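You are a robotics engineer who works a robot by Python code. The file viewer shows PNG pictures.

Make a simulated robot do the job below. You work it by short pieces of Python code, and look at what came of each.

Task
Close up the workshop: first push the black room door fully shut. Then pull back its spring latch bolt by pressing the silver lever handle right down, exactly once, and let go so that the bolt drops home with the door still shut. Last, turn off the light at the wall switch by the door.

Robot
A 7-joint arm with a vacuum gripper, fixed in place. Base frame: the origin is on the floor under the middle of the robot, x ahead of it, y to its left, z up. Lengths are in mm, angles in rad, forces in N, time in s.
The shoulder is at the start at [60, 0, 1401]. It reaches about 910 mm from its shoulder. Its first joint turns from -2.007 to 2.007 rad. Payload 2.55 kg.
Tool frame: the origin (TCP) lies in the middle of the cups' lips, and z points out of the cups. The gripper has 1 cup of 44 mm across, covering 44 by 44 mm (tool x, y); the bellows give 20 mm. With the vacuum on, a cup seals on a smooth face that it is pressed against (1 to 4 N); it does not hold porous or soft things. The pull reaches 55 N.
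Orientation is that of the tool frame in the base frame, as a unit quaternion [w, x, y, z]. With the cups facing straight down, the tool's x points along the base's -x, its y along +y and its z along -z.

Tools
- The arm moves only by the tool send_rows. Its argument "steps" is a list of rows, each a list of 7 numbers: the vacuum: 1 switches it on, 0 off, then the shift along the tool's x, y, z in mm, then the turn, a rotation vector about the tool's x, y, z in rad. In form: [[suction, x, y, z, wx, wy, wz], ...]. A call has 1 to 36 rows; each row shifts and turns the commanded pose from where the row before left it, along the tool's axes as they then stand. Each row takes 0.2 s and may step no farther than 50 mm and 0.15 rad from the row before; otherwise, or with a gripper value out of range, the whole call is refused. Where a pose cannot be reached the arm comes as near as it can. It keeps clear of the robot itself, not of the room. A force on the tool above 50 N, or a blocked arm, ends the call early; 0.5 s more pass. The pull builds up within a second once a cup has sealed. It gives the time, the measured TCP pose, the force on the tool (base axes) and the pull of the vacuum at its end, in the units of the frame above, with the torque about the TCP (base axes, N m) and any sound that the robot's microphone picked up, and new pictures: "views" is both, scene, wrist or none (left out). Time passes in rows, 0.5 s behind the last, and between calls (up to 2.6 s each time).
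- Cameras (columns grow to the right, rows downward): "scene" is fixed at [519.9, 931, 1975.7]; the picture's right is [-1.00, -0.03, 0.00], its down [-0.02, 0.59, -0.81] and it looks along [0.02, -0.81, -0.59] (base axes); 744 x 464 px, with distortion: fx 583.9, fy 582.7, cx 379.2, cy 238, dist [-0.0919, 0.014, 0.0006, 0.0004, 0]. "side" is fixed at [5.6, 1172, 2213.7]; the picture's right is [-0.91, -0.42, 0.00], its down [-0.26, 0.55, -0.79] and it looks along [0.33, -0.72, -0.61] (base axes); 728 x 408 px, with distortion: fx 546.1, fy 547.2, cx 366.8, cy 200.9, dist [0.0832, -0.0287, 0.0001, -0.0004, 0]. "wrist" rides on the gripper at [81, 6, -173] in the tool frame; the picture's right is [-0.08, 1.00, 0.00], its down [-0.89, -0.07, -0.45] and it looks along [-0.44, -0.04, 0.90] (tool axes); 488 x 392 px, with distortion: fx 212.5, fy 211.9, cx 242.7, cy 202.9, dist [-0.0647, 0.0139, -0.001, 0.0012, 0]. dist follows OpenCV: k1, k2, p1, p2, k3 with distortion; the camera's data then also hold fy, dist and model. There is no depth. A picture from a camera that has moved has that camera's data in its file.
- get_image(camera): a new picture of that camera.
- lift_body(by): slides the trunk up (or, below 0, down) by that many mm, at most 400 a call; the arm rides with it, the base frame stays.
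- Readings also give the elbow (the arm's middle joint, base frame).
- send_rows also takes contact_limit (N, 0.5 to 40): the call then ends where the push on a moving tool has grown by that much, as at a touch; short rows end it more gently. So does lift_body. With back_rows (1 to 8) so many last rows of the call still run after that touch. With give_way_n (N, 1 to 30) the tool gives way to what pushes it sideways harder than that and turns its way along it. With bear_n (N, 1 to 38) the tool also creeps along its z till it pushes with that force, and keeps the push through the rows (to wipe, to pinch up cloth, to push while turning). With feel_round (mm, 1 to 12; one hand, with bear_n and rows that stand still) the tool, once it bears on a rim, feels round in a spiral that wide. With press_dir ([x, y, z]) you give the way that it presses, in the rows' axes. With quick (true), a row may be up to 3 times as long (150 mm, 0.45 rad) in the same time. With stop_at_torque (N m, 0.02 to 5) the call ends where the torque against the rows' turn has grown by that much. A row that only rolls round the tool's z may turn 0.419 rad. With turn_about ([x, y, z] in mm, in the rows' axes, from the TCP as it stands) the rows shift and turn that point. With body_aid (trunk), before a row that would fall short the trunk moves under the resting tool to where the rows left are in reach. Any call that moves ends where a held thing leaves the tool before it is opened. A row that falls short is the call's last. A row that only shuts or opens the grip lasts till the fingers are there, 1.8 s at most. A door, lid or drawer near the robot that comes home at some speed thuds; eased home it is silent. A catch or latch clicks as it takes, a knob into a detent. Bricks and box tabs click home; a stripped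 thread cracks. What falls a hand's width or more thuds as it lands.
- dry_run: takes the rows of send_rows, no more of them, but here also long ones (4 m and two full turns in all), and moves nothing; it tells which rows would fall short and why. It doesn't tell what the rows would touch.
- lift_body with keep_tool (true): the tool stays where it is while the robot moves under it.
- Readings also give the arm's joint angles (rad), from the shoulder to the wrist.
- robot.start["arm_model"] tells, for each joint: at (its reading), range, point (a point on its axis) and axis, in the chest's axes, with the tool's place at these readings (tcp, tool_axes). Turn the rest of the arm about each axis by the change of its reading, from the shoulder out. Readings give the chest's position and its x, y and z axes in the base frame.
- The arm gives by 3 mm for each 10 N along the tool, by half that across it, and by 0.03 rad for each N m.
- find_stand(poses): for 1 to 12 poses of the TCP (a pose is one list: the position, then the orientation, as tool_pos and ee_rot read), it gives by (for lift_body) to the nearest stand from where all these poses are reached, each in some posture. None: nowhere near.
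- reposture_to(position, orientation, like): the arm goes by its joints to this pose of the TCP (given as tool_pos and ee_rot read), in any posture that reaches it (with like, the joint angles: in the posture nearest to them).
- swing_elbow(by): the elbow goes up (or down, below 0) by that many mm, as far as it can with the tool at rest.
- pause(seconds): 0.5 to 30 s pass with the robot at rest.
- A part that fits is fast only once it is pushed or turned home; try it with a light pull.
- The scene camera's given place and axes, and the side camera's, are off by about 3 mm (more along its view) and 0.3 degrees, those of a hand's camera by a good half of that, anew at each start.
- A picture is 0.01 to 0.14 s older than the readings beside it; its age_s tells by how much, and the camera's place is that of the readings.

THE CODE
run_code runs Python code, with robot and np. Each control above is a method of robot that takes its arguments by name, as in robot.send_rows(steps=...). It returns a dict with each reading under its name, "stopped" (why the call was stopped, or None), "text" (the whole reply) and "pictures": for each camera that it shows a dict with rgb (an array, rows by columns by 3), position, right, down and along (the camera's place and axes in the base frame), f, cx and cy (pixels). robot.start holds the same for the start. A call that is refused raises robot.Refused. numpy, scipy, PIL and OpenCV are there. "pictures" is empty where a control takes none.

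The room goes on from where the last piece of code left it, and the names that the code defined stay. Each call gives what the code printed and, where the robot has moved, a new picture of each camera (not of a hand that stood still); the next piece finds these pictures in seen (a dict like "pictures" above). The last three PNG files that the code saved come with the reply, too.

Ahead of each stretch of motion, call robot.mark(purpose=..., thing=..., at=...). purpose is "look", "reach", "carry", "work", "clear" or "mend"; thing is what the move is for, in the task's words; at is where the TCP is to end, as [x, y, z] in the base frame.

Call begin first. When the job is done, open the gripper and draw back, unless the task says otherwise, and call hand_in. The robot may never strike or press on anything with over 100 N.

Request:
begin()

```text
The code runs in /workdir/runs/start0.
t: 0.0
tool_pos: [312.5, -246.5, 1275.8]
ee_rot: [0.0, 0.0, 1.0, 0.001]
contact_force: [0.2, -1.4, 0.5]
ft_torque: [-0.03, 0.02, 0.01]
pull: 0.1
joint angles: [0.773, 0.145, -0.03, 2.087, 0.0, 0.939, -0.773]
elbow: [116.8, -51.9, 1705.7]
trunk travel left (down, up): [-953.0, 37.0]
chest position: [0.4, 0.6, 1401.3]
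chest axes: [[1.0, 0.0, -0.0001], [0.0, 1.0, -0.0003], [0.0001, 0.0003, 1.0]]
at 0 s; pictures: scene, wrist, side
```

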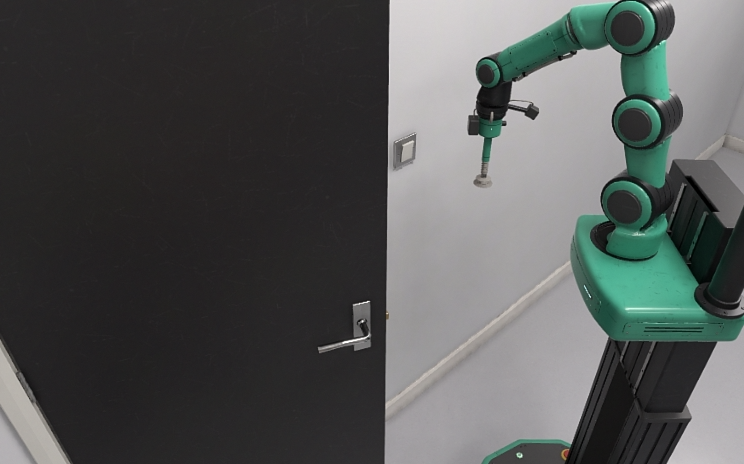

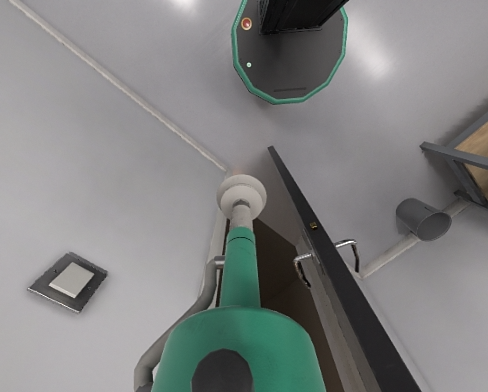

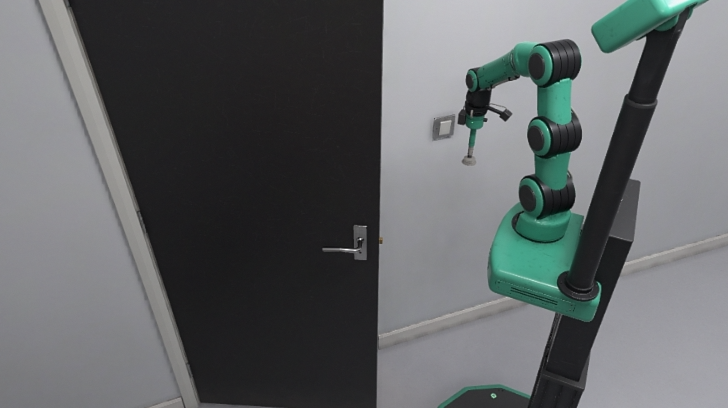

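```python
import numpy as np, cv2, json
from PIL import Image
s=robot.start
for k,v in s.items():
    if k!='pictures': print(k,':',v)
for c,p in s['pictures'].items():
    print(c,{k:(v if k!='rgb' else v.shape) for k,v in p.items()})
    im=Image.fromarray(p['rgb']); im.resize((im.width*2,im.height*2),Image.LANCZOS).save(f'{c}0.png')
```

```text
stopped : None
text : t: 0.0
tool_pos: [312.5, -246.5, 1275.8]
ee_rot: [0.0, 0.0, 1.0, 0.001]
contact_force: [0.2, -1.4, 0.5]
ft_torque: [-0.03, 0.02, 0.01]
pull: 0.1
joint angles: [0.773, 0.145, -0.03, 2.087, 0.0, 0.939, -0.773]
elbow: [116.8, -51.9, 1705.7]
trunk travel left (down, up): [-953.0, 37.0]
chest position: [0.4, 0.6, 1401.3]
chest axes: [[1.0, 0.0, -0.0001], [0.0, 1.0, -0.0003], [0.0001, 0.0003, 1.0]]
t : 0.0
tool_pos : [312.5, -246.5, 1275.8]
ee_rot : [0.0, 0.0, 1.0, 0.001]
contact_force : [0.2, -1.4, 0.5]
ft_torque : [-0.03, 0.02, 0.01]
pull : 0.1
joint angles : [0.773, 0.145, -0.03, 2.087, 0.0, 0.939, -0.773]
elbow : [116.8, -51.9, 1705.7]
trunk travel left (down, up) : [-953.0, 37.0]
chest position : [0.4, 0.6, 1401.3]
chest axes : [[1.0, 0.0, -0.0001], [0.0, 1.0, -0.0003], [0.0001, 0.0003, 1.0]]
arm_model : {'at': [0.77388, 0.14539, -0.03019, 2.08811, 0.00017, 0.93829, -0.77405], 'range': [[-1.95477, 1.95477], [-0.31416, 2.70526], [-0.45379, 1.65806], [0.03491, 2.56563], [-2.86234, 2.86234], [-2.00713, 0.95993], [-3.00197, 3.00197]], 'point': [[59.9, -0.4, -99.8], [59.9, -0.4, 0.2], [76.1, -16.3, 155.4], [114.4, -53.8, 307.2], [187.9, -125.6, 276.2], [312.0, -246.8, 149.0], [312.0, -246.8, 79.0]], 'axis': [[0.0001, 0.0003, -1.0], [0.6989, 0.7152, 0.0003], [0.6989, 0.7152, 0.0003], [0.6989, 0.7152, 0.0003], [0.577, -0.5635, -0.5912], [0.6989, 0.7152, 0.0004], [0.0002, 0.0003, -1.0]], 'slides': [False, False, False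, False, False, False, False], 'tcp': [312.0, -246.7, -124.0], 'tool_axes': [[-1.0, -0.0001, -0.0002], [-0.0001, 1.0, 0.0003], [0.0002, 0.0003, -1.0]]}
scene {'position': array([ 519.9,  931. , 1975.7]), 'right': array([-0.9996, -0.0287,  0.    ]), 'down': array([-0.0169,  0.5903, -0.807 ]), 'along': array([ 0.0232, -0.8067, -0.5906]), 'f': 583.9, 'cx': 379.2, 'cy': 238.0, 'fy': 582.7, 'dist': array([-0.0919,  0.014 ,  0.0006,  0.0004,  0.    ]), 'model': 'radial', 'age_s': 0.085, 'rgb': (464, 744, 3)}
wrist {'position': array([ 231.1, -239.3, 1449. ]), 'right': array([0.0793, 0.9969, 0.0024]), 'down': array([ 0.8932, -0.0721,  0.4438]), 'along': array([ 0.4426, -0.0331, -0.8962]), 'f': 212.5, 'cx': 242.7, 'cy': 202.9, 'fy': 211.9, 'dist': array([-0.0647,  0.0139, -0.001 ,  0.0012,  0.    ]), 'model': 'radial', 'age_s': 0.087, 'rgb': (392, 488, 3)}
side {'position': array([   5.6, 1172. , 2213.7]), 'right': array([-0.9074, -0.4202,  0.    ]), 'down': array([-0.2559,  0.5526, -0.7932]), 'along': array([ 0.3333, -0.7198, -0.609 ]), 'f': 546.1, 'cx': 366.8, 'cy': 200.9, 'fy': 547.2, 'dist': array([ 0.0832, -0.0287,  0.0001, -0.0004,  0.    ]), 'model': 'radial', 'age_s': 0.082, 'rgb': (408, 728, 3)}
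at 0 s; pictures: scene0.png, wrist0.png, side0.png
```

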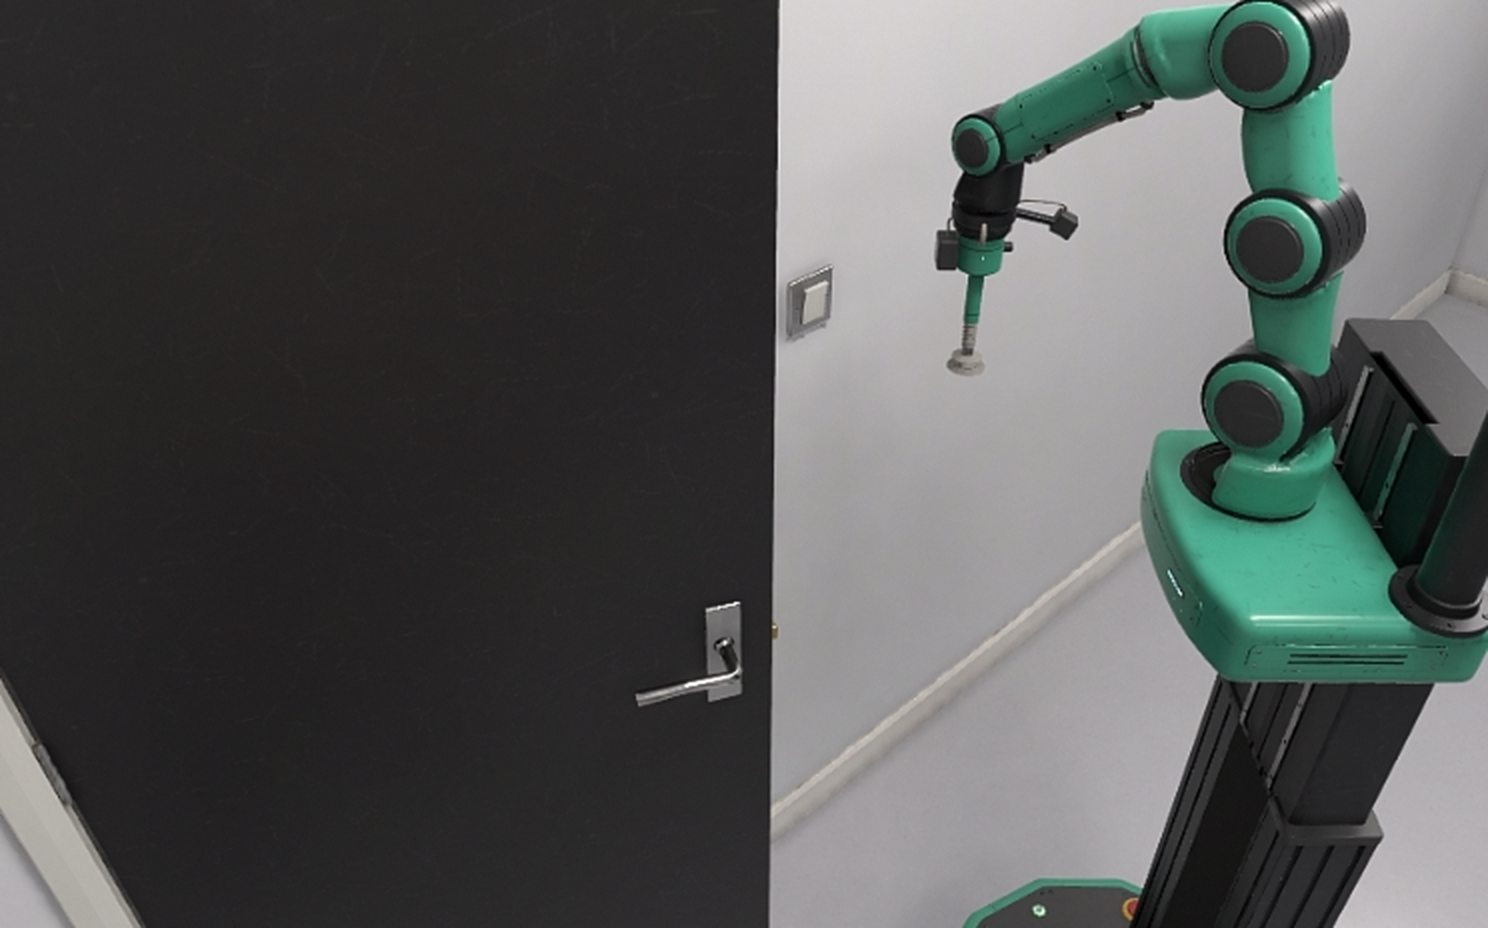

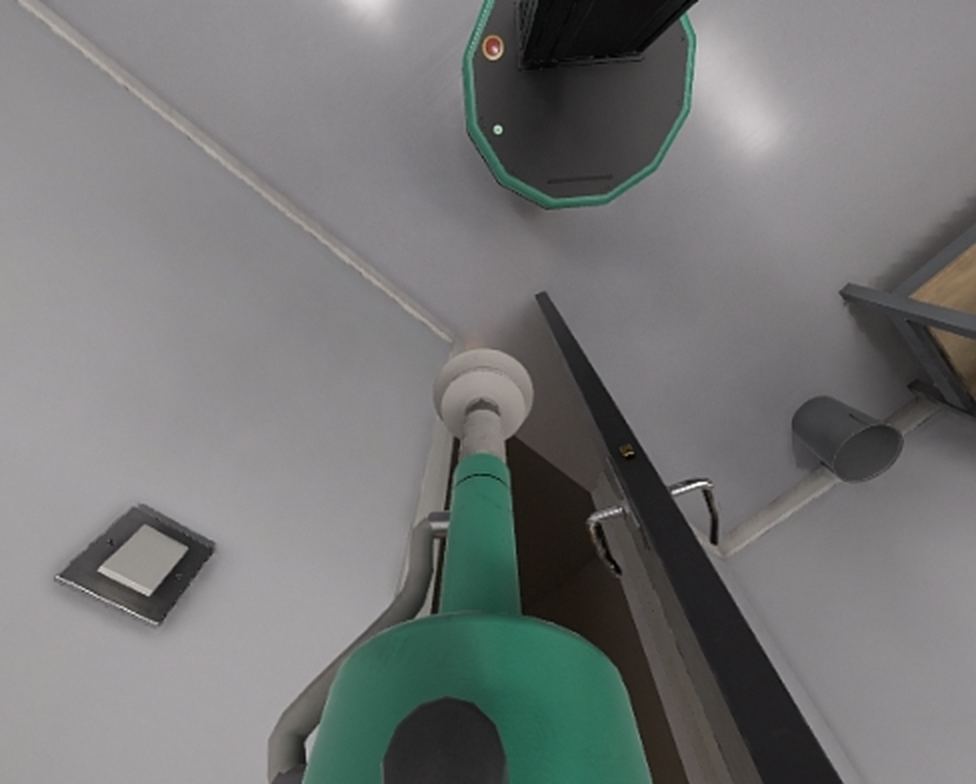

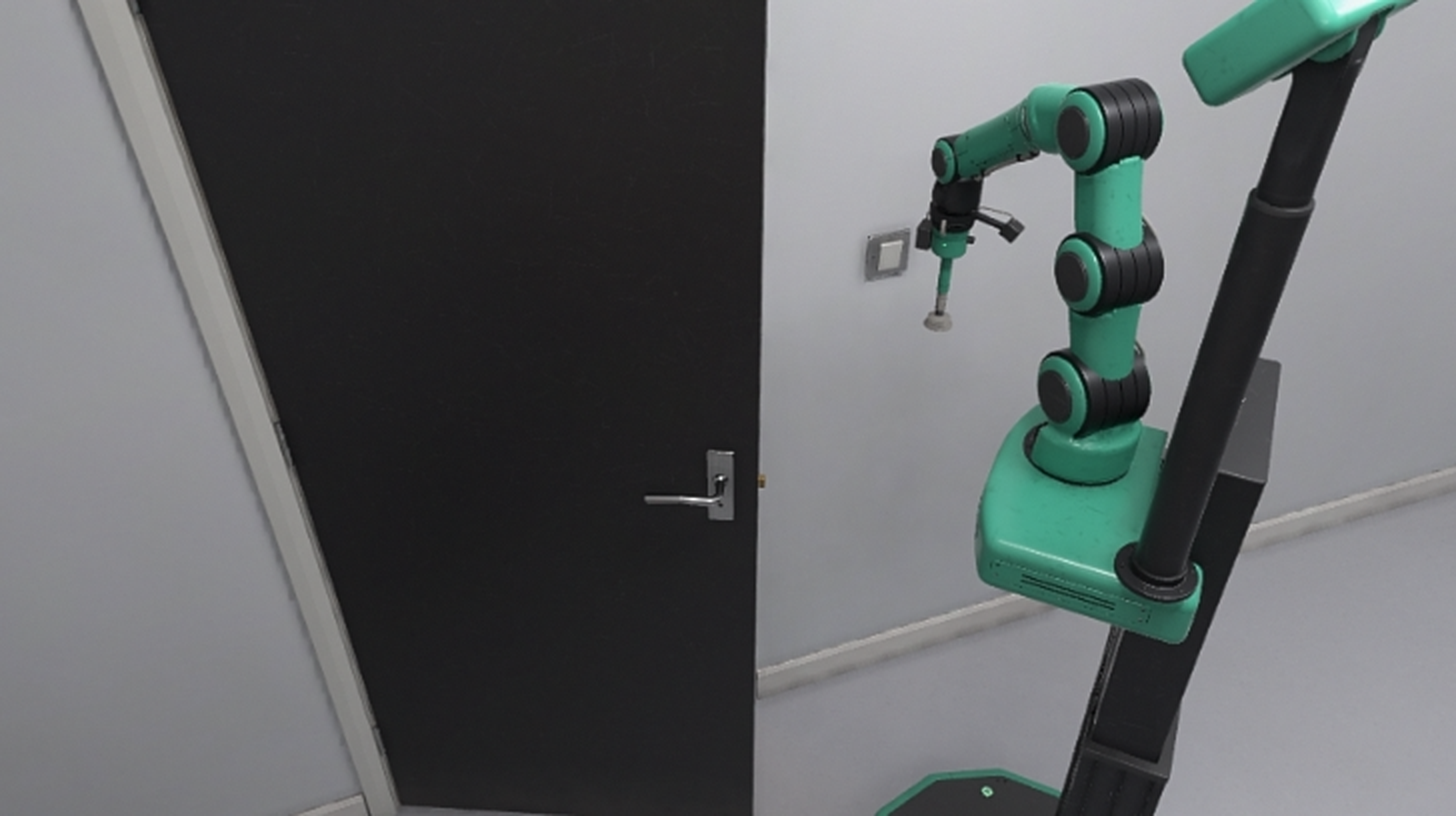

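```python
from scipy.spatial.transform import Rotation as Rot
from PIL import ImageDraw
P0=s['pictures']
def KD(p): return np.array([[p['f'],0,p['cx']],[0,p['fy'],p['cy']],[0,0,1.]]), np.array(p['dist'],float)
def Rc(p):
    M=np.array([p['right'],p['down'],p['along']],float); U,_,V=np.linalg.svd(M); return U@V
def ray(p,u,v):
    K,D=KD(p); x=cv2.undistortPointsIter(np.array([[[u,v]]],float),K,D,None,None,(3,100,1e-9))[0,0]
    d=Rc(p).T@np.array([x[0],x[1],1]); return np.array(p['position'],float),d/np.linalg.norm(d)
def proj(p,X):
    K,D=KD(p); X=np.atleast_2d(np.array(X,float)); Xc=(X-p['position'])@Rc(p).T
    return cv2.projectPoints(Xc,np.zeros(3),np.zeros(3),K,D)[0][:,0]
def tri(obs):
    A=np.zeros((3,3));b=np.zeros(3)
    for p,u,v in obs:
        o,d=ray(p,u,v);M=np.eye(3)-np.outer(d,d);A+=M;b+=M@o
    X=np.linalg.solve(A,b)
    return X,[np.round(proj(p,X)[0]-[u,v],1) for p,u,v in obs]
def onplane(p,u,v,n,d0):
    o,d=ray(p,u,v);n=np.array(n,float);return o+d*(d0-n@o)/(n@d)
def crop(p,u,v,w,h,k=8,gamma=1,marks=None):
    a=p['rgb'];u0=int(u-w//2);v0=int(v-h//2)
    a=(255*(a/255.)**gamma).astype(np.uint8)
    im=Image.fromarray(a).crop((u0,v0,u0+w,v0+h)).resize((w*k,h*k),Image.BICUBIC)
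    d=ImageDraw.Draw(im)
    for x in range((u0//10+1)*10,u0+w,10):
        X=(x-u0+.5)*k; d.line([X,0,X,8],fill=(255,255,0)); d.text((X+2,8),str(x),fill=(255,60,0))
    for y in range((v0//10+1)*10,v0+h,10):
        Y=(y-v0+.5)*k; d.line([0,Y,8,Y],fill=(255,255,0)); d.text((10,Y-5),str(y),fill=(255,60,0))
    if marks is not None:
        for (x,y) in marks:
            X=(x-u0+.5)*k;Y=(y-v0+.5)*k; d.ellipse([X-2,Y-2,X+2,Y+2],fill=(255,0,0))
    return im
def side(ims,name):
    W=sum(i.width for i in ims);H=max(i.height for i in ims);o=Image.new('RGB',(W,H));x=0
    for i in ims:o.paste(i,(x,0));x+=i.width
    o.save(name)
side([crop(P0['scene'],355,325,90,70,8,.7),crop(P0['side'],355,245,80,70,8,.7)],'a.png')
side([crop(P0['scene'],405,150,40,50,12),crop(P0['side'],443,127,40,50,12),crop(P0['wrist'],67,283,100,80,7)],'b.png')
side([crop(P0['wrist'],300,230,200,200,5,.7)],'c.png')
```

```text
at 0 s; pictures: a.png, b.png, c.png
```

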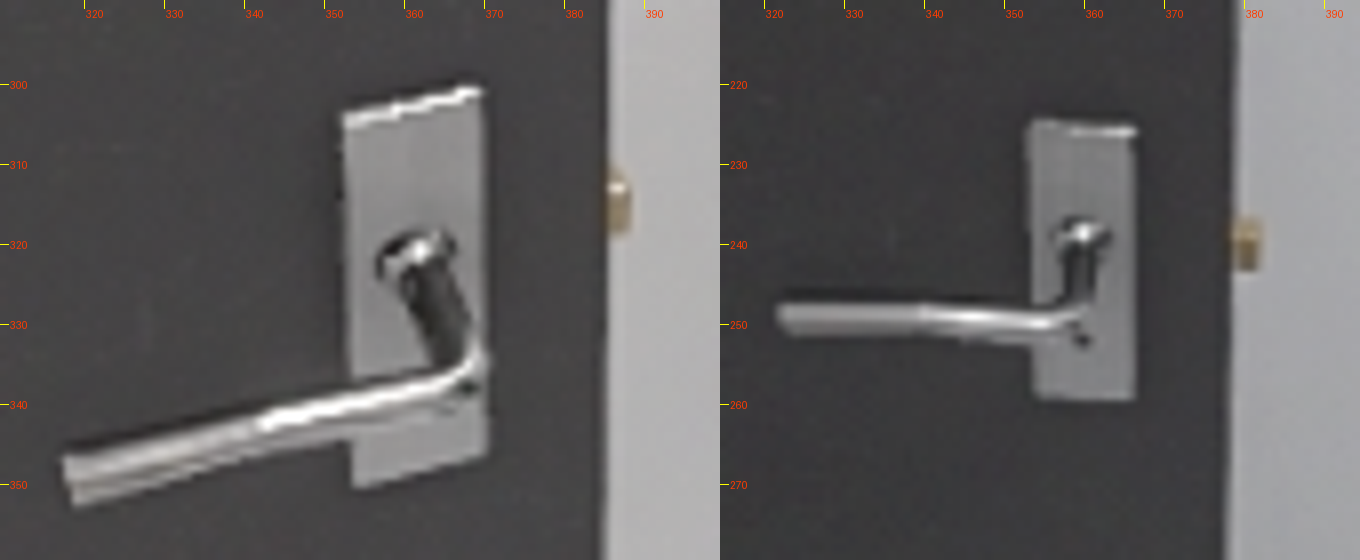

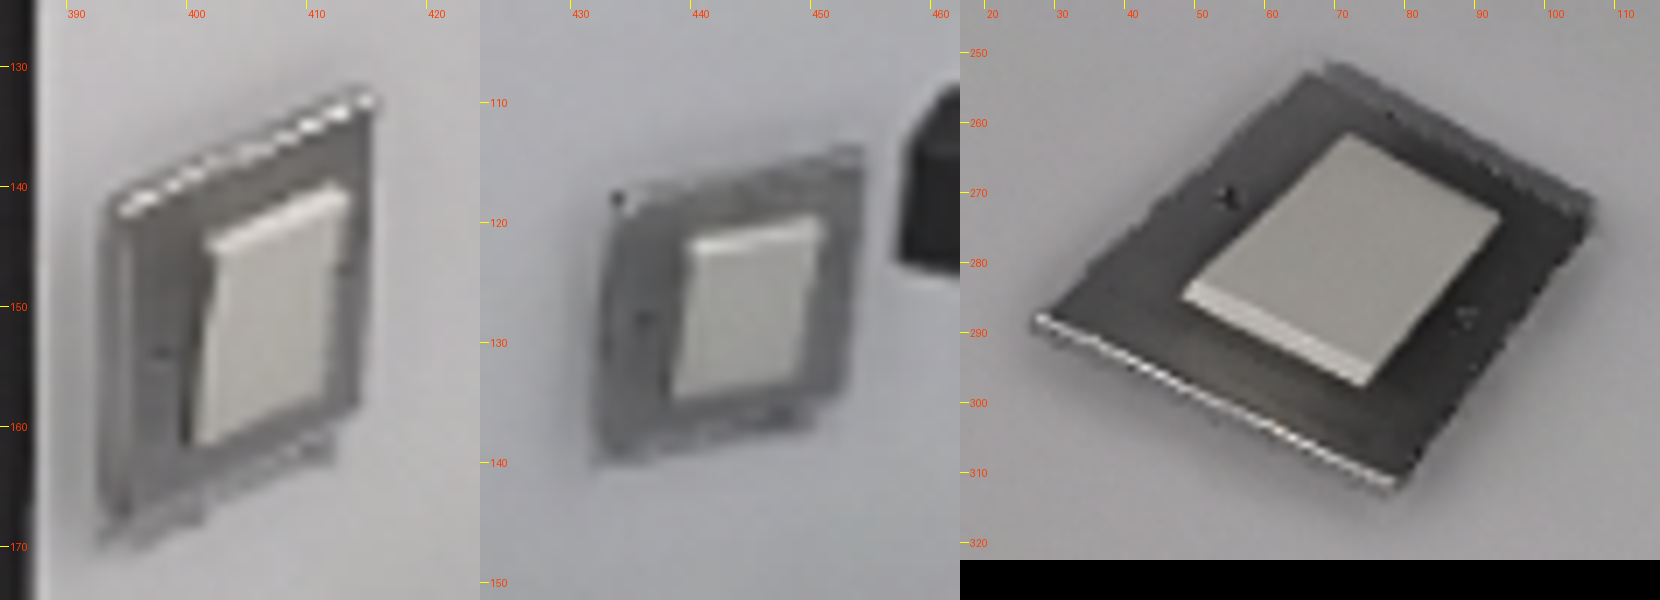

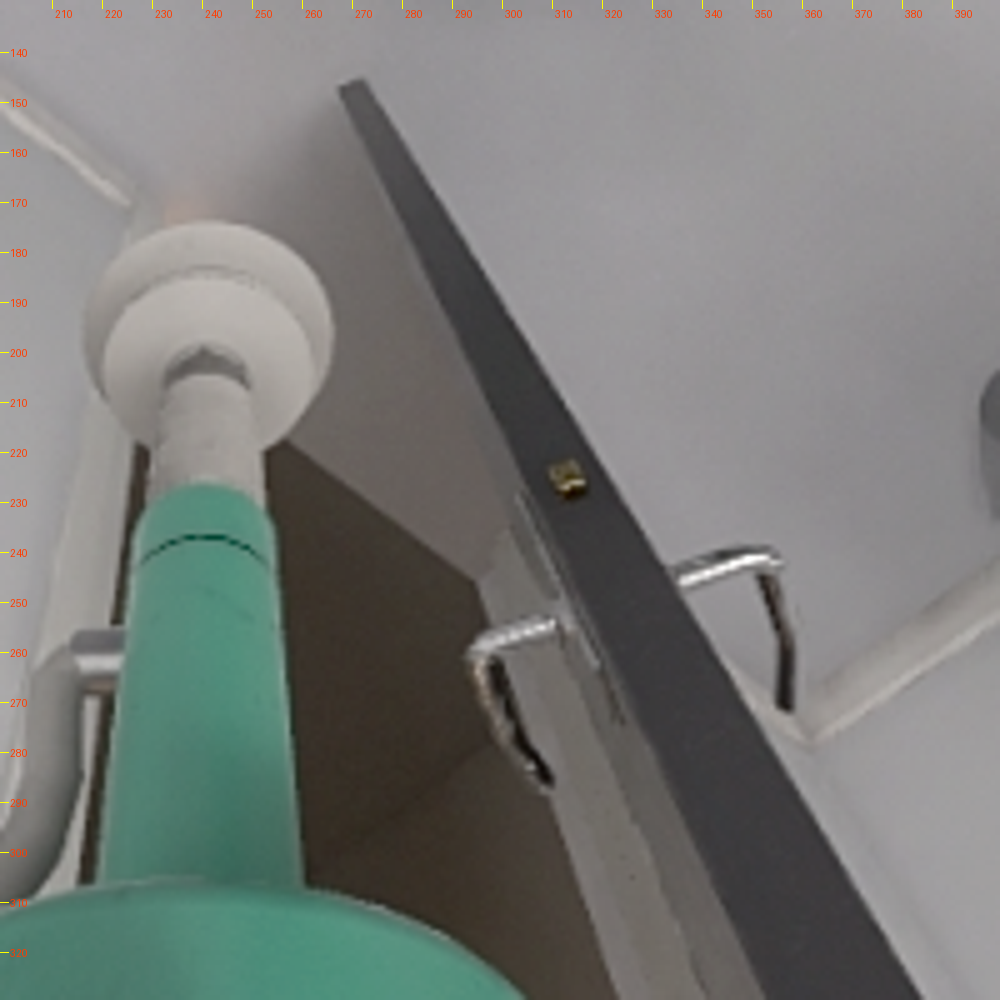

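```python
np.set_printoptions(precision=1,suppress=True)
sc,sd,wr=P0['scene'],P0['side'],P0['wrist']
T={}
for n,o in dict(
 plTL=[(sc,352.3,304.3),(sd,353.3,224.8)],plTR=[(sc,369.8,300.8),(sd,366.5,225.8)],
 plBL=[(sc,353.6,350.5),(sd,353.8,259.2)],plBR=[(sc,370.3,346.2),(sd,366.3,259.6)],
 tip=[(sc,318,349.5),(sd,322,249.3),(wr,356.8,272)],
 bend=[(sc,367,337),(sd,359,249.5),(wr,352.5,241.5)],
 root=[(sc,361.3,322),(sd,359.7,239.3)],
 bolt=[(sc,387,315),(sd,380.5,240),(wr,313,225)],
 rTL=[(sc,402.3,145.3),(sd,440.2,122.5),(wr,76,294.7)],
 rTR=[(sc,413.4,141),(sd,451,120.7),(wr,50.5,282)],
 rBL=[(sc,400.6,161.8),(sd,438.5,134.8),(wr,93.8,273.3)],
 rBR=[(sc,411.5,157),(sd,449,133),(wr,72,261.5)],
 sTL=[(sc,395,142),(sd,434.5,118.5),(wr,79,311.7)],
 sTR=[(sc,415.6,133),(sd,454.5,114.5),(wr,27.5,288)],
 sBL=[(sc,395,167),(sd,433,138.5),(wr,107,275)],
 sBR=[(sc,414.3,158.5),(sd,452.5,134.5),(wr,66,253)],
 cup=[(sc,483,183),(sd,469,161.5)]).items():
    T[n],e=tri(o);print(n,T[n],e)
print('door bottom',onplane(wr,267,147,[0,0,1],8),onplane(wr,272.5,145,[0,0,1],8))
for u,v in [(200,403),(300,406.5)]: print('door bottom side',onplane(sd,u,v,[0,0,1],8))
for u,v in [(380,349),(480,320),(640,272),(727,248)]: print('skirt',onplane(sd,u,v,[0,0,1],0))
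for u,v in [(387,420),(570,275)]: print('skirt',onplane(sc,u,v,[0,0,1],0))
side([crop(sc,30,385,60,80,8,.7),crop(sd,142,222,50,80,8,.7),crop(sd,190,368,50,80,8,.7),crop(sd,68,40,50,80,8,.7)],'a.png')
```

```text
plTL [ 607.2  -25.  1090.6] [array([0. , 0.4]), array([ 0.1, -0.3])]
plTR [ 569.   -42.9 1086. ] [array([0. , 0.3]), array([ 0.1, -0.2])]
plBL [608.6 -27.1 938.3] [array([-0. ,  0.5]), array([ 0.1, -0.4])]
plBR [569.3 -42.2 938.8] [array([-0. ,  0.4]), array([ 0.1, -0.3])]
tip [ 683.7   45.6 1016.6] [array([-1.4,  0.8]), array([ 0.8, -0.8]), array([ 0.4, -0.6])]
bend [ 572.1    9.7 1024.8] [array([0.7, 0.1]), array([-0.2,  0.2]), array([-0.2,  0.5])]
root [ 588.7  -32.5 1029.4] [array([-0. ,  0.2]), array([ 0. , -0.2])]
bolt [ 532.2  -85.1 1002. ] [array([-0.7,  0.5]), array([1.4, 0.5]), array([0.2, 1.5])]
rTL [ 498.9 -541.2 1218.6] [array([-0.5,  1. ]), array([1. , 0.7]), array([-1.8,  3.3])]
rTR [ 467.3 -570.3 1218.7] [array([-0.6,  0.8]), array([1. , 0.7]), array([-1.5,  2.9])]
rBL [ 502.  -543.8 1165.2] [array([-0.3,  0.8]), array([0.9, 0.6]), array([-1.1,  2.5])]
rBR [ 470.5 -572.7 1165.7] [array([-0.4,  0.8]), array([1. , 0.4]), array([-0.8,  2.4])]
sTL [ 519.9 -533.9 1233.8] [array([-0.7,  0.5]), array([0.9, 0.7]), array([-1.3,  2.6])]
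sTR [ 461.8 -592.3 1234.4] [array([-0.8,  0.4]), array([1.2, 0.7]), array([-0.9,  2.7])]
sBL [ 517.5 -529.2 1154.7] [array([-0.3,  1.2]), array([0.9, 0.3]), array([-1. ,  2.5])]
sBR [ 461.4 -591.6 1151.2] [array([-0.4,  0.6]), array([1. , 0.5]), array([-0.7,  2.3])]
cup [ 312.9 -239.8 1282.8] [array([-0. , -0.3]), array([-0. ,  0.2])]
door bottom [536.9 -96.5   8. ] [526.3 -59.3   8. ]
door bottom side [1266.6  205.4    8. ]
door bottom side [855.1  39.4   8. ]
skirt [ 658.7 -392.5    0. ]
skirt [ 264.2 -776.3    0. ]
skirt [ -446.  -1495.5     0. ]
skirt [ -878.7 -1919.2     0. ]
skirt [ 530.2 -521.6    0. ]
skirt [ -426.8 -1463.2    -0. ]
at 0 s; pictures: a.png
```

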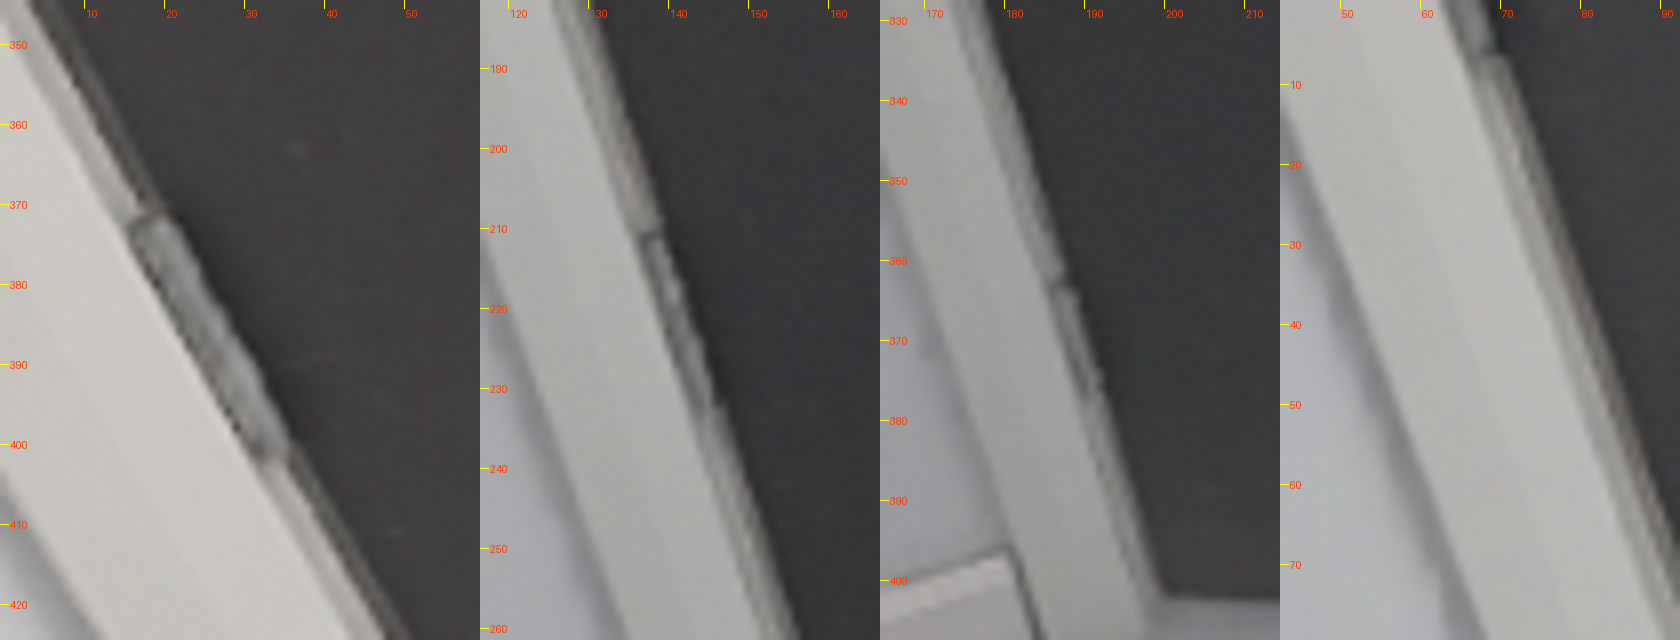

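```python
tp=np.array(s['tool_pos'])
def ring(c,r,ax=(0,0,1),n=12):
    ax=np.array(ax,float);ax/=np.linalg.norm(ax);a=np.cross(ax,[0.3,0.5,0.1]);a/=np.linalg.norm(a);b=np.cross(ax,a)
    return [np.array(c)+r*(np.cos(t)*a+np.sin(t)*b) for t in np.linspace(0,2*np.pi,n,endpoint=False)]
pts=ring(tp,22)+[tp+[0,0,z] for z in range(0,280,20)]
side([crop(sc,495,125,100,150,6,1,proj(sc,pts)),crop(sd,480,120,80,110,8,1,proj(sd,pts))],'a.png')
side([crop(wr,240,230,120,140,7,1,proj(wr,pts[:18]))],'b.png')
print(tri([(sc,17.5,372),(sd,138,211)]),tri([(sc,33.5,401.5),(sd,145,233)]))
```

```text
(array([1255. ,  217.9, 1107.9]), [array([-0.3,  1.2]), array([ 0.4, -0.7])]) (array([1263.1,  211.9, 1007.5]), [array([-0.5,  1.4]), array([ 0.5, -0.7])])
at 0 s; pictures: a.png, b.png
```

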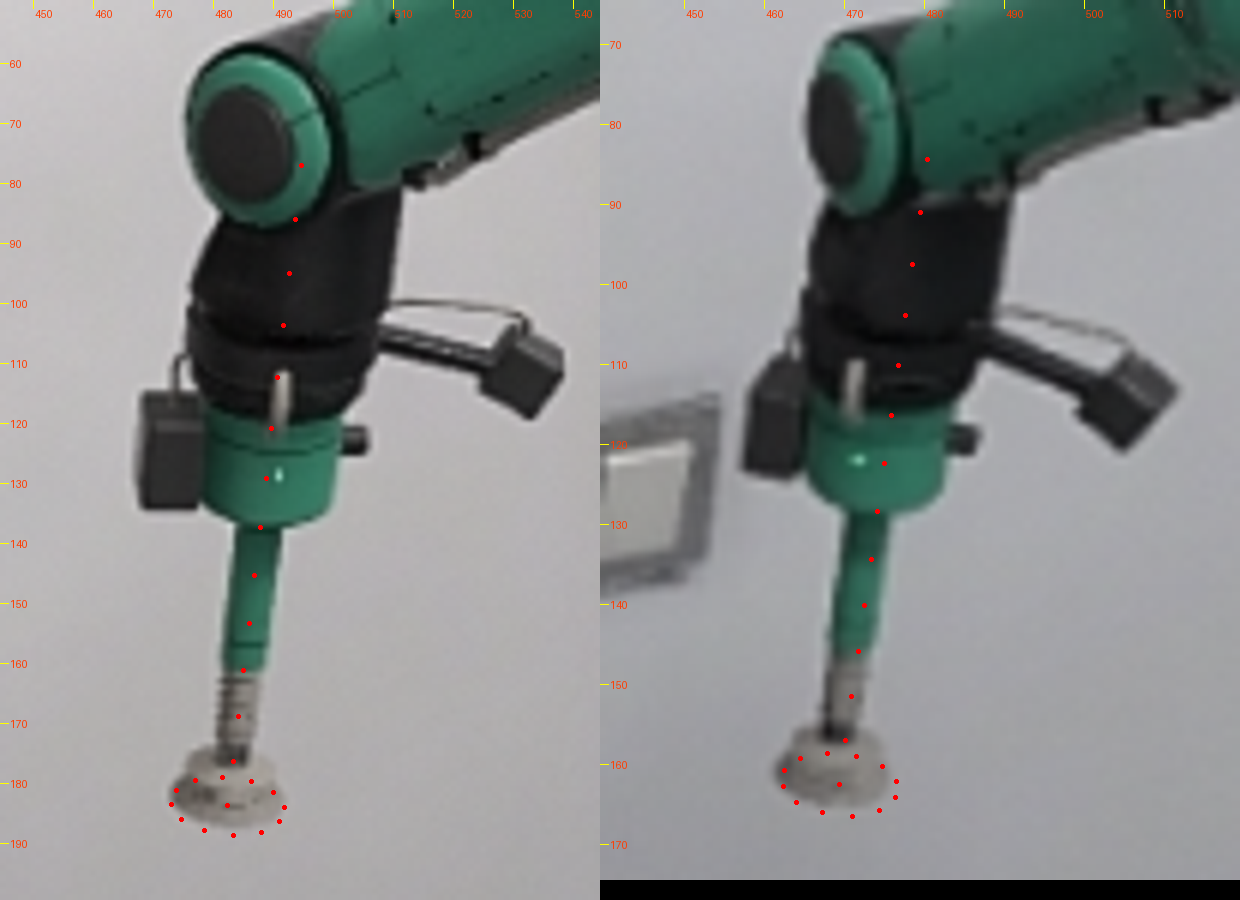

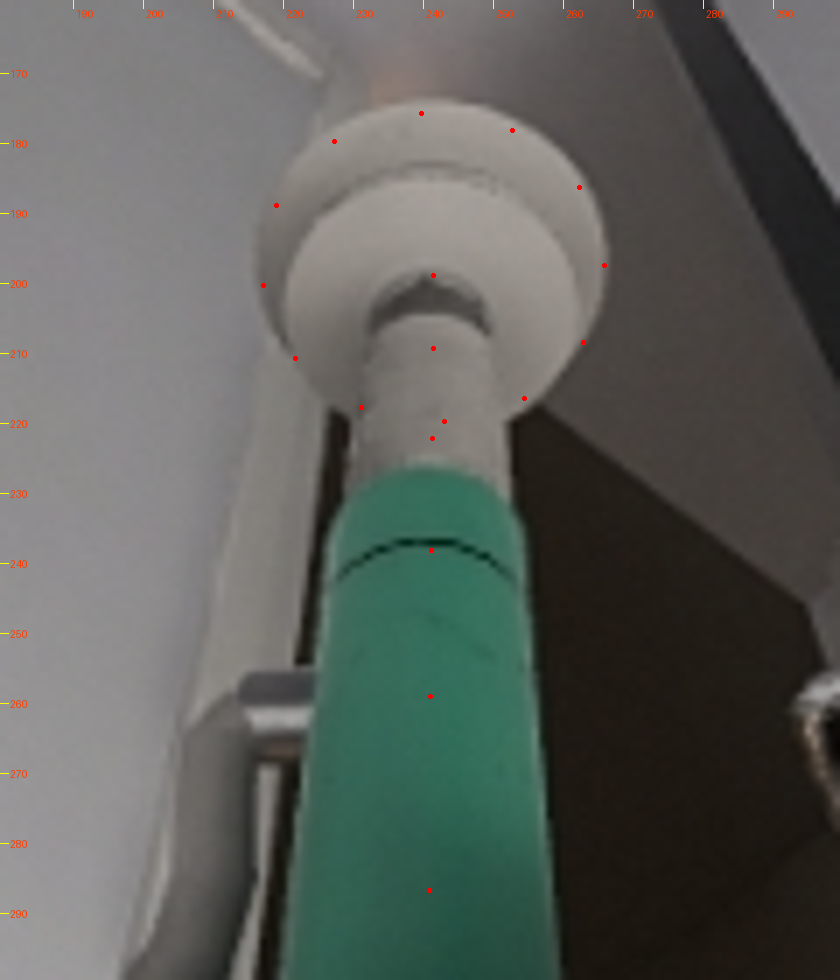

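```python
from scipy.optimize import least_squares
np.set_printoptions(precision=2,suppress=True,linewidth=160)
am=s['arm_model'];q0=np.array(am['at']);PT=np.array(am['point']);AX=np.array(am['axis']);RG=np.array(am['range'])
def fk(q,cz=1401.3,all=False):
    R=np.eye(3);t=np.array([0.4,0.6,cz]);pts=[]
    for i in range(7):
        pts.append(R@PT[i]+t)
        Ri=Rot.from_rotvec(AX[i]/np.linalg.norm(AX[i])*(q[i]-q0[i])).as_matrix()
        t=t+R@(PT[i]-Ri@PT[i]);R=R@Ri
    p=R@np.array(am['tcp'])+t;Rt=R@np.array(am['tool_axes']).T
    return (p,Rt,pts) if all else (p,Rt)
def ik(p,R,qi,cz,w=3):
    def f(q):
        a,b=fk(q,cz);return np.r_[a-p,300*Rot.from_matrix(b@R.T).as_rotvec(),w*(q-qi)]
    r=least_squares(f,np.clip(qi,RG[:,0]+1e-3,RG[:,1]-1e-3),bounds=(RG[:,0],RG[:,1]));return r.x,np.linalg.norm(r.fun[:6])
def Q2R(q): return Rot.from_quat([q[1],q[2],q[3],q[0]]).as_matrix()
def R2Q(R): x=Rot.from_matrix(R).as_quat();return [float(x[3]),float(x[0]),float(x[1]),float(x[2])]
Z=np.array([0,0,1.])
H=np.array([1262,211,0.])
def dU(a): a=np.radians(a);return -np.array([np.cos(a),np.sin(a),0])
def dN(a): a=np.radians(a);return np.array([-np.sin(a),np.cos(a),0])
def dP(a,u,n,z): return H+u*dU(a)+n*dN(a)+z*Z
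def dR(a):
    z=-dN(a);x=-Z;return np.array([x,np.cross(z,x),z]).T
def dC(a,X): X=np.array(X)-H;return np.array([X@dU(a),X@dN(a),X[2]])
A0,A1=20.4,44.8
for k in T: print(k,dC(A0,T[k]) if k[0] not in 'rs' or k=='root' else dC(A1,T[k]))
cz=1201.3
poses=[(dP(A0,630,60,1105),dR(A0)),(dP(A0,630,0,1105),dR(A0)),(dP(A1,630,-25,1105),dR(A1)),(dP(A1,650,5,965),dR(A1)),(dP(A1,1090,80,1215),dR(A1)),(dP(A1,1090,-20,1215),dR(A1))]
q=np.array([-.5,1.2,0,.8,1.3,-1.7,-1.3])
for p,R in poses:
    q,e=ik(p,R,q,cz);print(p,q,e)
print(robot.find_stand(poses=[list(map(float,p))+R2Q(R) for p,R in poses]))
print(robot.dry_run(steps=[[0,0,30,0,0,0,0]]))
```

```text
plTL [ 696.      7.08 1090.61]
plTR [ 738.      3.56 1086.03]
plBL [695.41   4.61 938.34]
plBR [737.48   4.13 938.78]
tip [ 599.67   46.54 1016.6 ]
bend [ 716.78   51.79 1024.82]
root [ 715.94    6.45 1029.43]
bolt [ 787.26  -23.14 1002.01]
rTL [1071.48    3.99 1218.64]
rTR [1114.49    5.59 1218.72]
rBL [1071.1    -0.04 1165.2 ]
rBR [1113.88    1.63 1165.74]
sTL [1051.46   -5.71 1233.83]
sTR [1133.84   -6.17 1234.36]
sBL [1049.83   -0.67 1154.72]
sBR [1133.59   -5.38 1151.2 ]
cup [1046.74  -91.65 1282.78]
[ 650.6    47.64 1105.  ] [-0.55  1.19  0.13  0.9   1.69 -1.73 -0.92] 0.03460687616939093
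[ 671.51   -8.6  1105.  ] [-0.45  1.14  0.15  0.96  1.63 -1.64 -0.89] 0.011375337075433522
[ 832.59 -250.66 1105.  ] [ 0.1   1.19  0.14  0.88  0.95 -0.9  -0.72] 0.06356608594163086
[ 797.26 -243.46  965.  ] [ 0.09  1.43  0.2   0.78  0.84 -1.04 -0.52] 0.0207885901099403
[ 432.2  -500.29 1215.  ] [ 1.04  0.31  0.25  2.04 -0.29 -1.04  0.15] 0.14372344061361758
[ 502.66 -571.24 1215.  ] [ 0.99  0.57  0.15  1.69 -0.26 -0.86  0.17] 0.024173607470715838
{'stopped': None, 'text': 'by: -300.0', 'by': -300.0, 'pictures': {}}
{'stopped': None, 'text': 'every row is in reach', 'every row is in reach': '', 'pictures': {}}
at 0 s; pictures: scene, wrist, side
```

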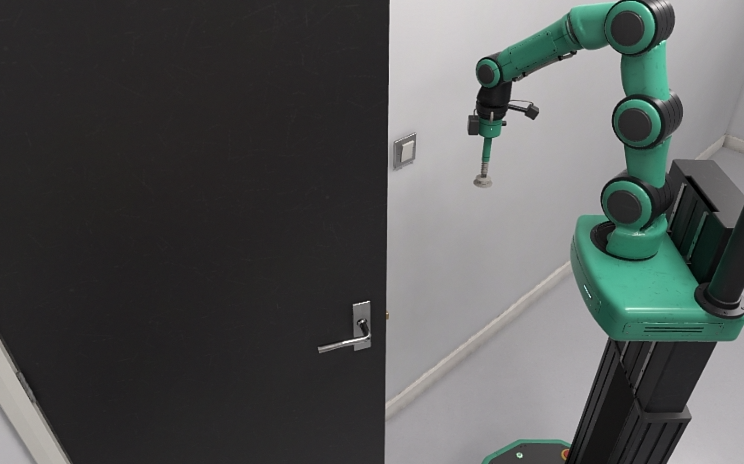

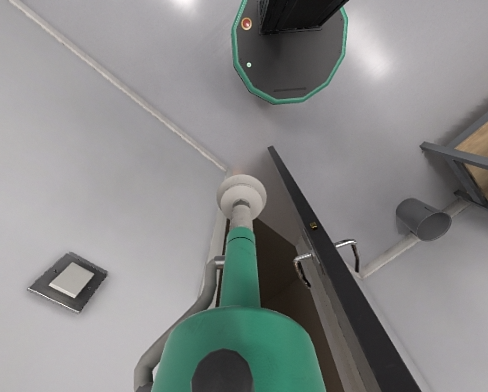

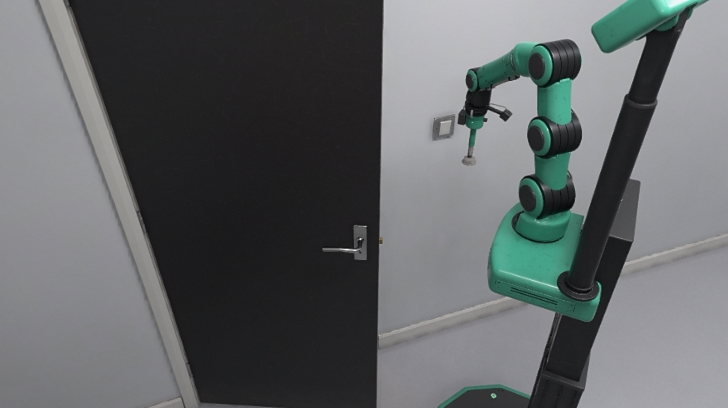

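```python
cz=1101.3
SPH=[((0,0,-8),23),((0,0,-40),10),((0,0,-70),10),((0,0,-100),10),((0,0,-160),35),((-45,0,-160),30),((85,6,-180),30),((0,0,-215),45),((0,0,-273),55)]
def boxd(c,lo,hi): return np.linalg.norm(np.maximum(np.maximum(np.array(lo)-c,c-np.array(hi)),0))
def clear(p,R,a):
    m=1e9
    for o,r in SPH:
        c=dC(a,p+R@np.array(o,float))
        m=min(m,boxd(c,(0,-45,0),(795,0,2100))-r,boxd(c,(590,-110,1005),(735,64,1040))-r)
    return m
ppre,Rpre=dP(A0,632,45,1105),dR(A0)
qpre,e=ik(ppre,Rpre,np.array([-.5,1.0,0.1,.9,1.6,-1.7,-.9]),cz);print(qpre,e)
qs=np.array(s['joint angles'])
def ss(t,a,b): x=np.clip((t-a)/(b-a),0,1);return x*x*(3-2*x)
def qpath(t):
    w=np.array([ss(t,0,.5),ss(t,.2,1),ss(t,.2,1),ss(t,.2,1),ss(t,0.1,.95),ss(t,.15,1),ss(t,0,1)])
    q=qs+(qpre-qs)*w; q[0]-=0.06*np.sin(np.pi*ss(t,.3,1.0)); return q
for t in np.linspace(0,1,21):
    q=qpath(t);p,R=fk(q,cz);print(round(t,2),q,p.round(),R[:,2],R[:,0],round(clear(p,R,A0)))
```

```text
[-0.52  0.96  0.14  1.    1.66 -1.72 -1.04] 0.007586850147649457
0.0 [ 0.77  0.14 -0.03  2.09  0.    0.94 -0.77] [ 313. -246.  978.] [ 0. -0. -1.] [-1. -0. -0.] 193
0.05 [ 0.74  0.14 -0.03  2.09  0.    0.94 -0.77] [ 322. -237.  978.] [ 0. -0. -1.] [-1.   -0.04 -0.  ] 179
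0.1 [ 0.64  0.14 -0.03  2.09  0.    0.94 -0.78] [ 344. -210.  978.] [ 0. -0. -1.] [-0.99 -0.14 -0.  ] 143
0.15 [ 0.49  0.14 -0.03  2.09  0.02  0.94 -0.79] [ 373. -163.  978.] [ 0.01  0.01 -1.  ] [-0.96 -0.28 -0.01] 96
0.2 [ 0.32  0.14 -0.03  2.09  0.06  0.91 -0.8 ] [407. -99. 978.] [ 0.04  0.04 -1.  ] [-0.9  -0.43 -0.06] 49
0.25 [ 0.12  0.15 -0.03  2.07  0.14  0.84 -0.81] [446. -20. 980.] [ 0.12  0.09 -0.99] [-0.81 -0.56 -0.15] 48
0.3 [-0.07  0.18 -0.02  2.04  0.23  0.72 -0.83] [485.  71. 987.] [ 0.22  0.17 -0.96] [-0.71 -0.65 -0.28] 64
0.35 [-0.25  0.22 -0.01  1.99  0.35  0.57 -0.85] [ 519.  167. 1000.] [ 0.34  0.27 -0.9 ] [-0.59 -0.68 -0.43] 127
0.4 [-0.4   0.27 -0.    1.92  0.47  0.38 -0.87] [ 550.  258. 1021.] [ 0.45  0.38 -0.81] [-0.49 -0.65 -0.58] 164
0.45 [-0.51  0.33  0.01  1.83  0.61  0.18 -0.89] [ 584.  325. 1049.] [ 0.58  0.44 -0.68] [-0.42 -0.55 -0.72] 199
0.5 [-0.56  0.4   0.02  1.74  0.75 -0.04 -0.91] [ 632.  350. 1079.] [ 0.73  0.42 -0.54] [-0.37 -0.41 -0.83] 222
0.55 [-0.57  0.48  0.04  1.65  0.9  -0.27 -0.93] [ 686.  335. 1107.] [ 0.87  0.31 -0.39] [-0.32 -0.26 -0.91] 227
0.6 [-0.58  0.55  0.05  1.54  1.04 -0.51 -0.95] [ 726.  301. 1127.] [ 0.95  0.13 -0.27] [-0.26 -0.13 -0.96] 225
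0.65 [-0.58  0.63  0.07  1.44  1.18 -0.74 -0.97] [ 749.  253. 1136.] [ 0.98 -0.1  -0.18] [-0.19 -0.03 -0.98] 196
0.7 [-0.58  0.7   0.08  1.34  1.31 -0.96 -0.98] [ 754.  198. 1136.] [ 0.94 -0.33 -0.13] [-0.12  0.03 -0.99] 147
0.75 [-0.57  0.77  0.1   1.25  1.42 -1.16 -1.  ] [ 743.  145. 1129.] [ 0.84 -0.54 -0.09] [-0.07  0.06 -1.  ] 103
0.8 [-0.56  0.83  0.11  1.17  1.52 -1.34 -1.01] [ 721.  100. 1119.] [ 0.7  -0.71 -0.07] [-0.04  0.06 -1.  ] 69
0.85 [-0.55  0.88  0.12  1.1   1.59 -1.5  -1.03] [ 695.   68. 1110.] [ 0.56 -0.82 -0.06] [-0.02  0.05 -1.  ] 48
0.9 [-0.54  0.92  0.13  1.05  1.64 -1.62 -1.03] [ 673.   47. 1105.] [ 0.45 -0.89 -0.04] [-0.01  0.04 -1.  ] 37
0.95 [-0.53  0.95  0.13  1.01  1.66 -1.69 -1.04] [ 658.   36. 1104.] [ 0.37 -0.93 -0.01] [-0.    0.01 -1.  ] 31
1.0 [-0.52  0.96  0.14  1.    1.66 -1.72 -1.04] [ 654.   33. 1105.] [ 0.35 -0.94  0.  ] [ 0. -0. -1.] 30
at 0 s; pictures: none, as the robot has not moved
```

```python
from scipy.interpolate import BSpline
NC=9;kn=np.r_[[0]*3,np.linspace(0,1,NC-2),[1]*3];ts=np.linspace(0,1,31)
B=BSpline.design_matrix(ts,kn,3).toarray()
C0=np.linalg.lstsq(B,np.array([qpath(t) for t in ts]),rcond=None)[0]
def mk(x): return B@np.vstack([qs,x.reshape(-1,7),qpre])
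def cost(x):
    Q=mk(x);F=[fk(q,cz) for q in Q];P=np.array([f[0] for f in F])
    cl=np.array([clear(*f,A0) for f in F]);need=np.interp(ts,[0,.75,1],[80,80,28])
    return np.r_[np.diff(P,axis=0).ravel()/40,np.diff(P,2,axis=0).ravel()/10,np.diff(Q,axis=0).ravel()/.12,np.diff(Q,2,axis=0).ravel()/.03,
      np.maximum(need-cl,0)/4,Q[:,4]*np.exp(-(Q[:,5]/.35)**2)*40,np.maximum(Q[:,5]-.94,0)*100,(Q[:,2]-np.interp(ts,[0,1],[qs[2],qpre[2]]))*20]
C0[:5,4]=0
r=least_squares(cost,C0[1:-1].ravel(),max_nfev=25)
Cq=np.vstack([qs,r.x.reshape(-1,7),qpre]);spl=BSpline(kn,Cq,3)
for t in ts[::1]:
    q=spl(t);p,R=fk(q,cz);print(round(t,2),q,p.round(),R[:,2],round(clear(p,R,A0)))
```

```text
0.0 [ 0.77  0.14 -0.03  2.09  0.    0.94 -0.77] [ 313. -246.  978.] [ 0. -0. -1.] 193
0.03 [ 0.68  0.13 -0.02  2.13 -0.    0.9  -0.79] [ 327. -217.  970.] [ 0. -0. -1.] 161
0.07 [ 0.59  0.11 -0.02  2.17 -0.    0.86 -0.8 ] [ 341. -187.  962.] [ 0.01 -0.01 -1.  ] 134
0.1 [ 0.49  0.1  -0.01  2.21 -0.    0.82 -0.81] [ 354. -158.  956.] [ 0.03 -0.02 -1.  ] 113
0.13 [ 0.4   0.09 -0.01  2.24 -0.    0.77 -0.82] [ 366. -129.  950.] [ 0.05 -0.02 -1.  ] 94
0.17 [ 0.3   0.08 -0.    2.27  0.    0.71 -0.84] [ 380. -100.  944.] [ 0.09 -0.03 -1.  ] 82
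0.2 [ 0.21  0.08  0.    2.29  0.    0.64 -0.85] [395. -71. 939.] [ 0.13 -0.03 -0.99] 79
0.23 [ 0.12  0.08  0.01  2.31  0.01  0.56 -0.85] [412. -43. 935.] [ 0.19 -0.02 -0.98] 86
0.27 [ 0.04  0.09  0.01  2.32  0.01  0.47 -0.86] [429. -14. 932.] [ 0.25 -0.01 -0.97] 81
0.3 [-0.03  0.1   0.02  2.32  0.01  0.37 -0.87] [448.  14. 931.] [ 0.32  0.01 -0.95] 84
0.33 [-0.1   0.12  0.03  2.32  0.    0.27 -0.88] [468.  40. 931.] [ 0.39  0.04 -0.92] 88
0.37 [-0.15  0.15  0.03  2.32 -0.    0.15 -0.89] [489.  64. 933.] [ 0.47  0.07 -0.88] 81
0.4 [-0.19  0.17  0.04  2.31 -0.01  0.03 -0.89] [511.  86. 938.] [ 0.55  0.1  -0.83] 80
0.43 [-0.22  0.21  0.04  2.3  -0.   -0.1  -0.9 ] [534. 107. 945.] [ 0.62  0.14 -0.77] 85
0.47 [-0.25  0.24  0.05  2.28  0.01 -0.22 -0.91] [556. 127. 955.] [ 0.69  0.17 -0.7 ] 90
0.5 [-0.28  0.28  0.05  2.26  0.04 -0.34 -0.91] [578. 144. 966.] [ 0.75  0.2  -0.63] 94
0.53 [-0.31  0.32  0.06  2.23  0.09 -0.46 -0.92] [599. 159. 979.] [ 0.81  0.21 -0.55] 90
0.57 [-0.33  0.37  0.07  2.19  0.16 -0.57 -0.93] [620. 169. 992.] [ 0.86  0.21 -0.46] 83
0.6 [-0.36  0.41  0.07  2.14  0.25 -0.68 -0.94] [ 640.  175. 1007.] [ 0.91  0.18 -0.38] 80
0.63 [-0.39  0.46  0.08  2.09  0.35 -0.78 -0.94] [ 659.  178. 1021.] [ 0.95  0.13 -0.29] 80
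0.67 [-0.42  0.51  0.08  2.03  0.45 -0.88 -0.95] [ 675.  176. 1036.] [ 0.98  0.07 -0.21] 84
0.7 [-0.45  0.56  0.09  1.96  0.57 -0.98 -0.96] [ 689.  172. 1050.] [ 0.99 -0.01 -0.13] 85
0.73 [-0.48  0.61  0.09  1.88  0.69 -1.07 -0.97] [ 700.  165. 1064.] [ 0.99 -0.11 -0.05] 81
0.77 [-0.51  0.66  0.1   1.79  0.81 -1.15 -0.98] [ 707.  156. 1076.] [ 0.98 -0.21  0.01] 76
0.8 [-0.54  0.71  0.1   1.7   0.94 -1.24 -0.99] [ 709.  143. 1086.] [ 0.94 -0.33  0.07] 71
0.83 [-0.55  0.76  0.11  1.6   1.06 -1.32 -1.  ] [ 708.  128. 1095.] [ 0.89 -0.45  0.1 ] 64
0.87 [-0.56  0.8   0.12  1.49  1.19 -1.4  -1.01] [ 703.  111. 1101.] [ 0.81 -0.57  0.12] 56
0.9 [-0.56  0.84  0.12  1.37  1.31 -1.48 -1.02] [ 695.   92. 1105.] [ 0.72 -0.68  0.13] 49
0.93 [-0.56  0.89  0.13  1.25  1.43 -1.56 -1.02] [ 684.   72. 1107.] [ 0.61 -0.79  0.11] 45
0.97 [-0.55  0.92  0.13  1.13  1.54 -1.64 -1.03] [ 670.   52. 1107.] [ 0.48 -0.87  0.06] 42
1.0 [-0.52  0.96  0.14  1.    1.66 -1.72 -1.04] [ 654.   33. 1105.] [ 0.35 -0.94  0.  ] 30
at 0 s; pictures: none, as the robot has not moved
```

```python
def rows_from(p,R,poses):
    rows=[]
    for p2,R2 in poses:
        rows.append([0]+list(map(float,R.T@(p2-p)))+list(map(float,Rot.from_matrix(R.T@R2).as_rotvec())));p,R=p2,R2
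    return rows
def resample(fn,dp=42,dr=.13,N=300):
    tt=np.linspace(0,1,N);F=[fn(t) for t in tt]
    c=np.r_[0,np.cumsum([max(np.linalg.norm(F[i+1][0]-F[i][0])/dp,Rot.from_matrix(F[i][1].T@F[i+1][1]).magnitude()/dr) for i in range(N-1)])]
    n=int(np.ceil(c[-1]))+1;w=np.ones(n);w[0]=w[-1]=.5
    return [fn(np.interp(x,c,tt)) for x in np.cumsum(w)/w.sum()*c[-1]]
def pose(r): return np.array(r['tool_pos'],float),Q2R(r['ee_rot'])
robot.mark(purpose='reach',thing='black room door',at=[float(x) for x in ppre])
r=robot.lift_body(by=-300);print(r['text'])
p,R=pose(r)
path=resample(lambda t:fk(spl(t),cz));path[-1]=(ppre,Rpre)
rows=rows_from(p,R,path);print(len(rows),np.array(rows)[:2])
print(robot.dry_run(steps=rows)['text'])
```

```text
t: 4.1
tool_pos: [313.2, -246.2, 978.2]
ee_rot: [0.0, 0.0, 1.0, 0.0]
contact_force: [1.1, -0.6, -0.3]
ft_torque: [0.0, -0.03, 0.04]
pull: 0.0
joint angles: [0.773, 0.143, -0.026, 2.086, 0.0, 0.939, -0.773]
elbow: [114.8, -52.4, 1409.6]
trunk travel left (down, up): [-653.0, 337.0]
chest position: [0.2, -0.2, 1102.0]
chest axes: [[1.0, 0.0, -0.0001], [0.0, 1.0, -0.0003], [0.0001, 0.0003, 1.0]]
30 [[  0.    -8.6   17.9    5.45   0.    -0.    -0.06]
 [  0.   -18.68  34.3    8.9    0.01  -0.01  -0.13]]
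every row is in reach
at 4 s; pictures: scene, wrist, side
```

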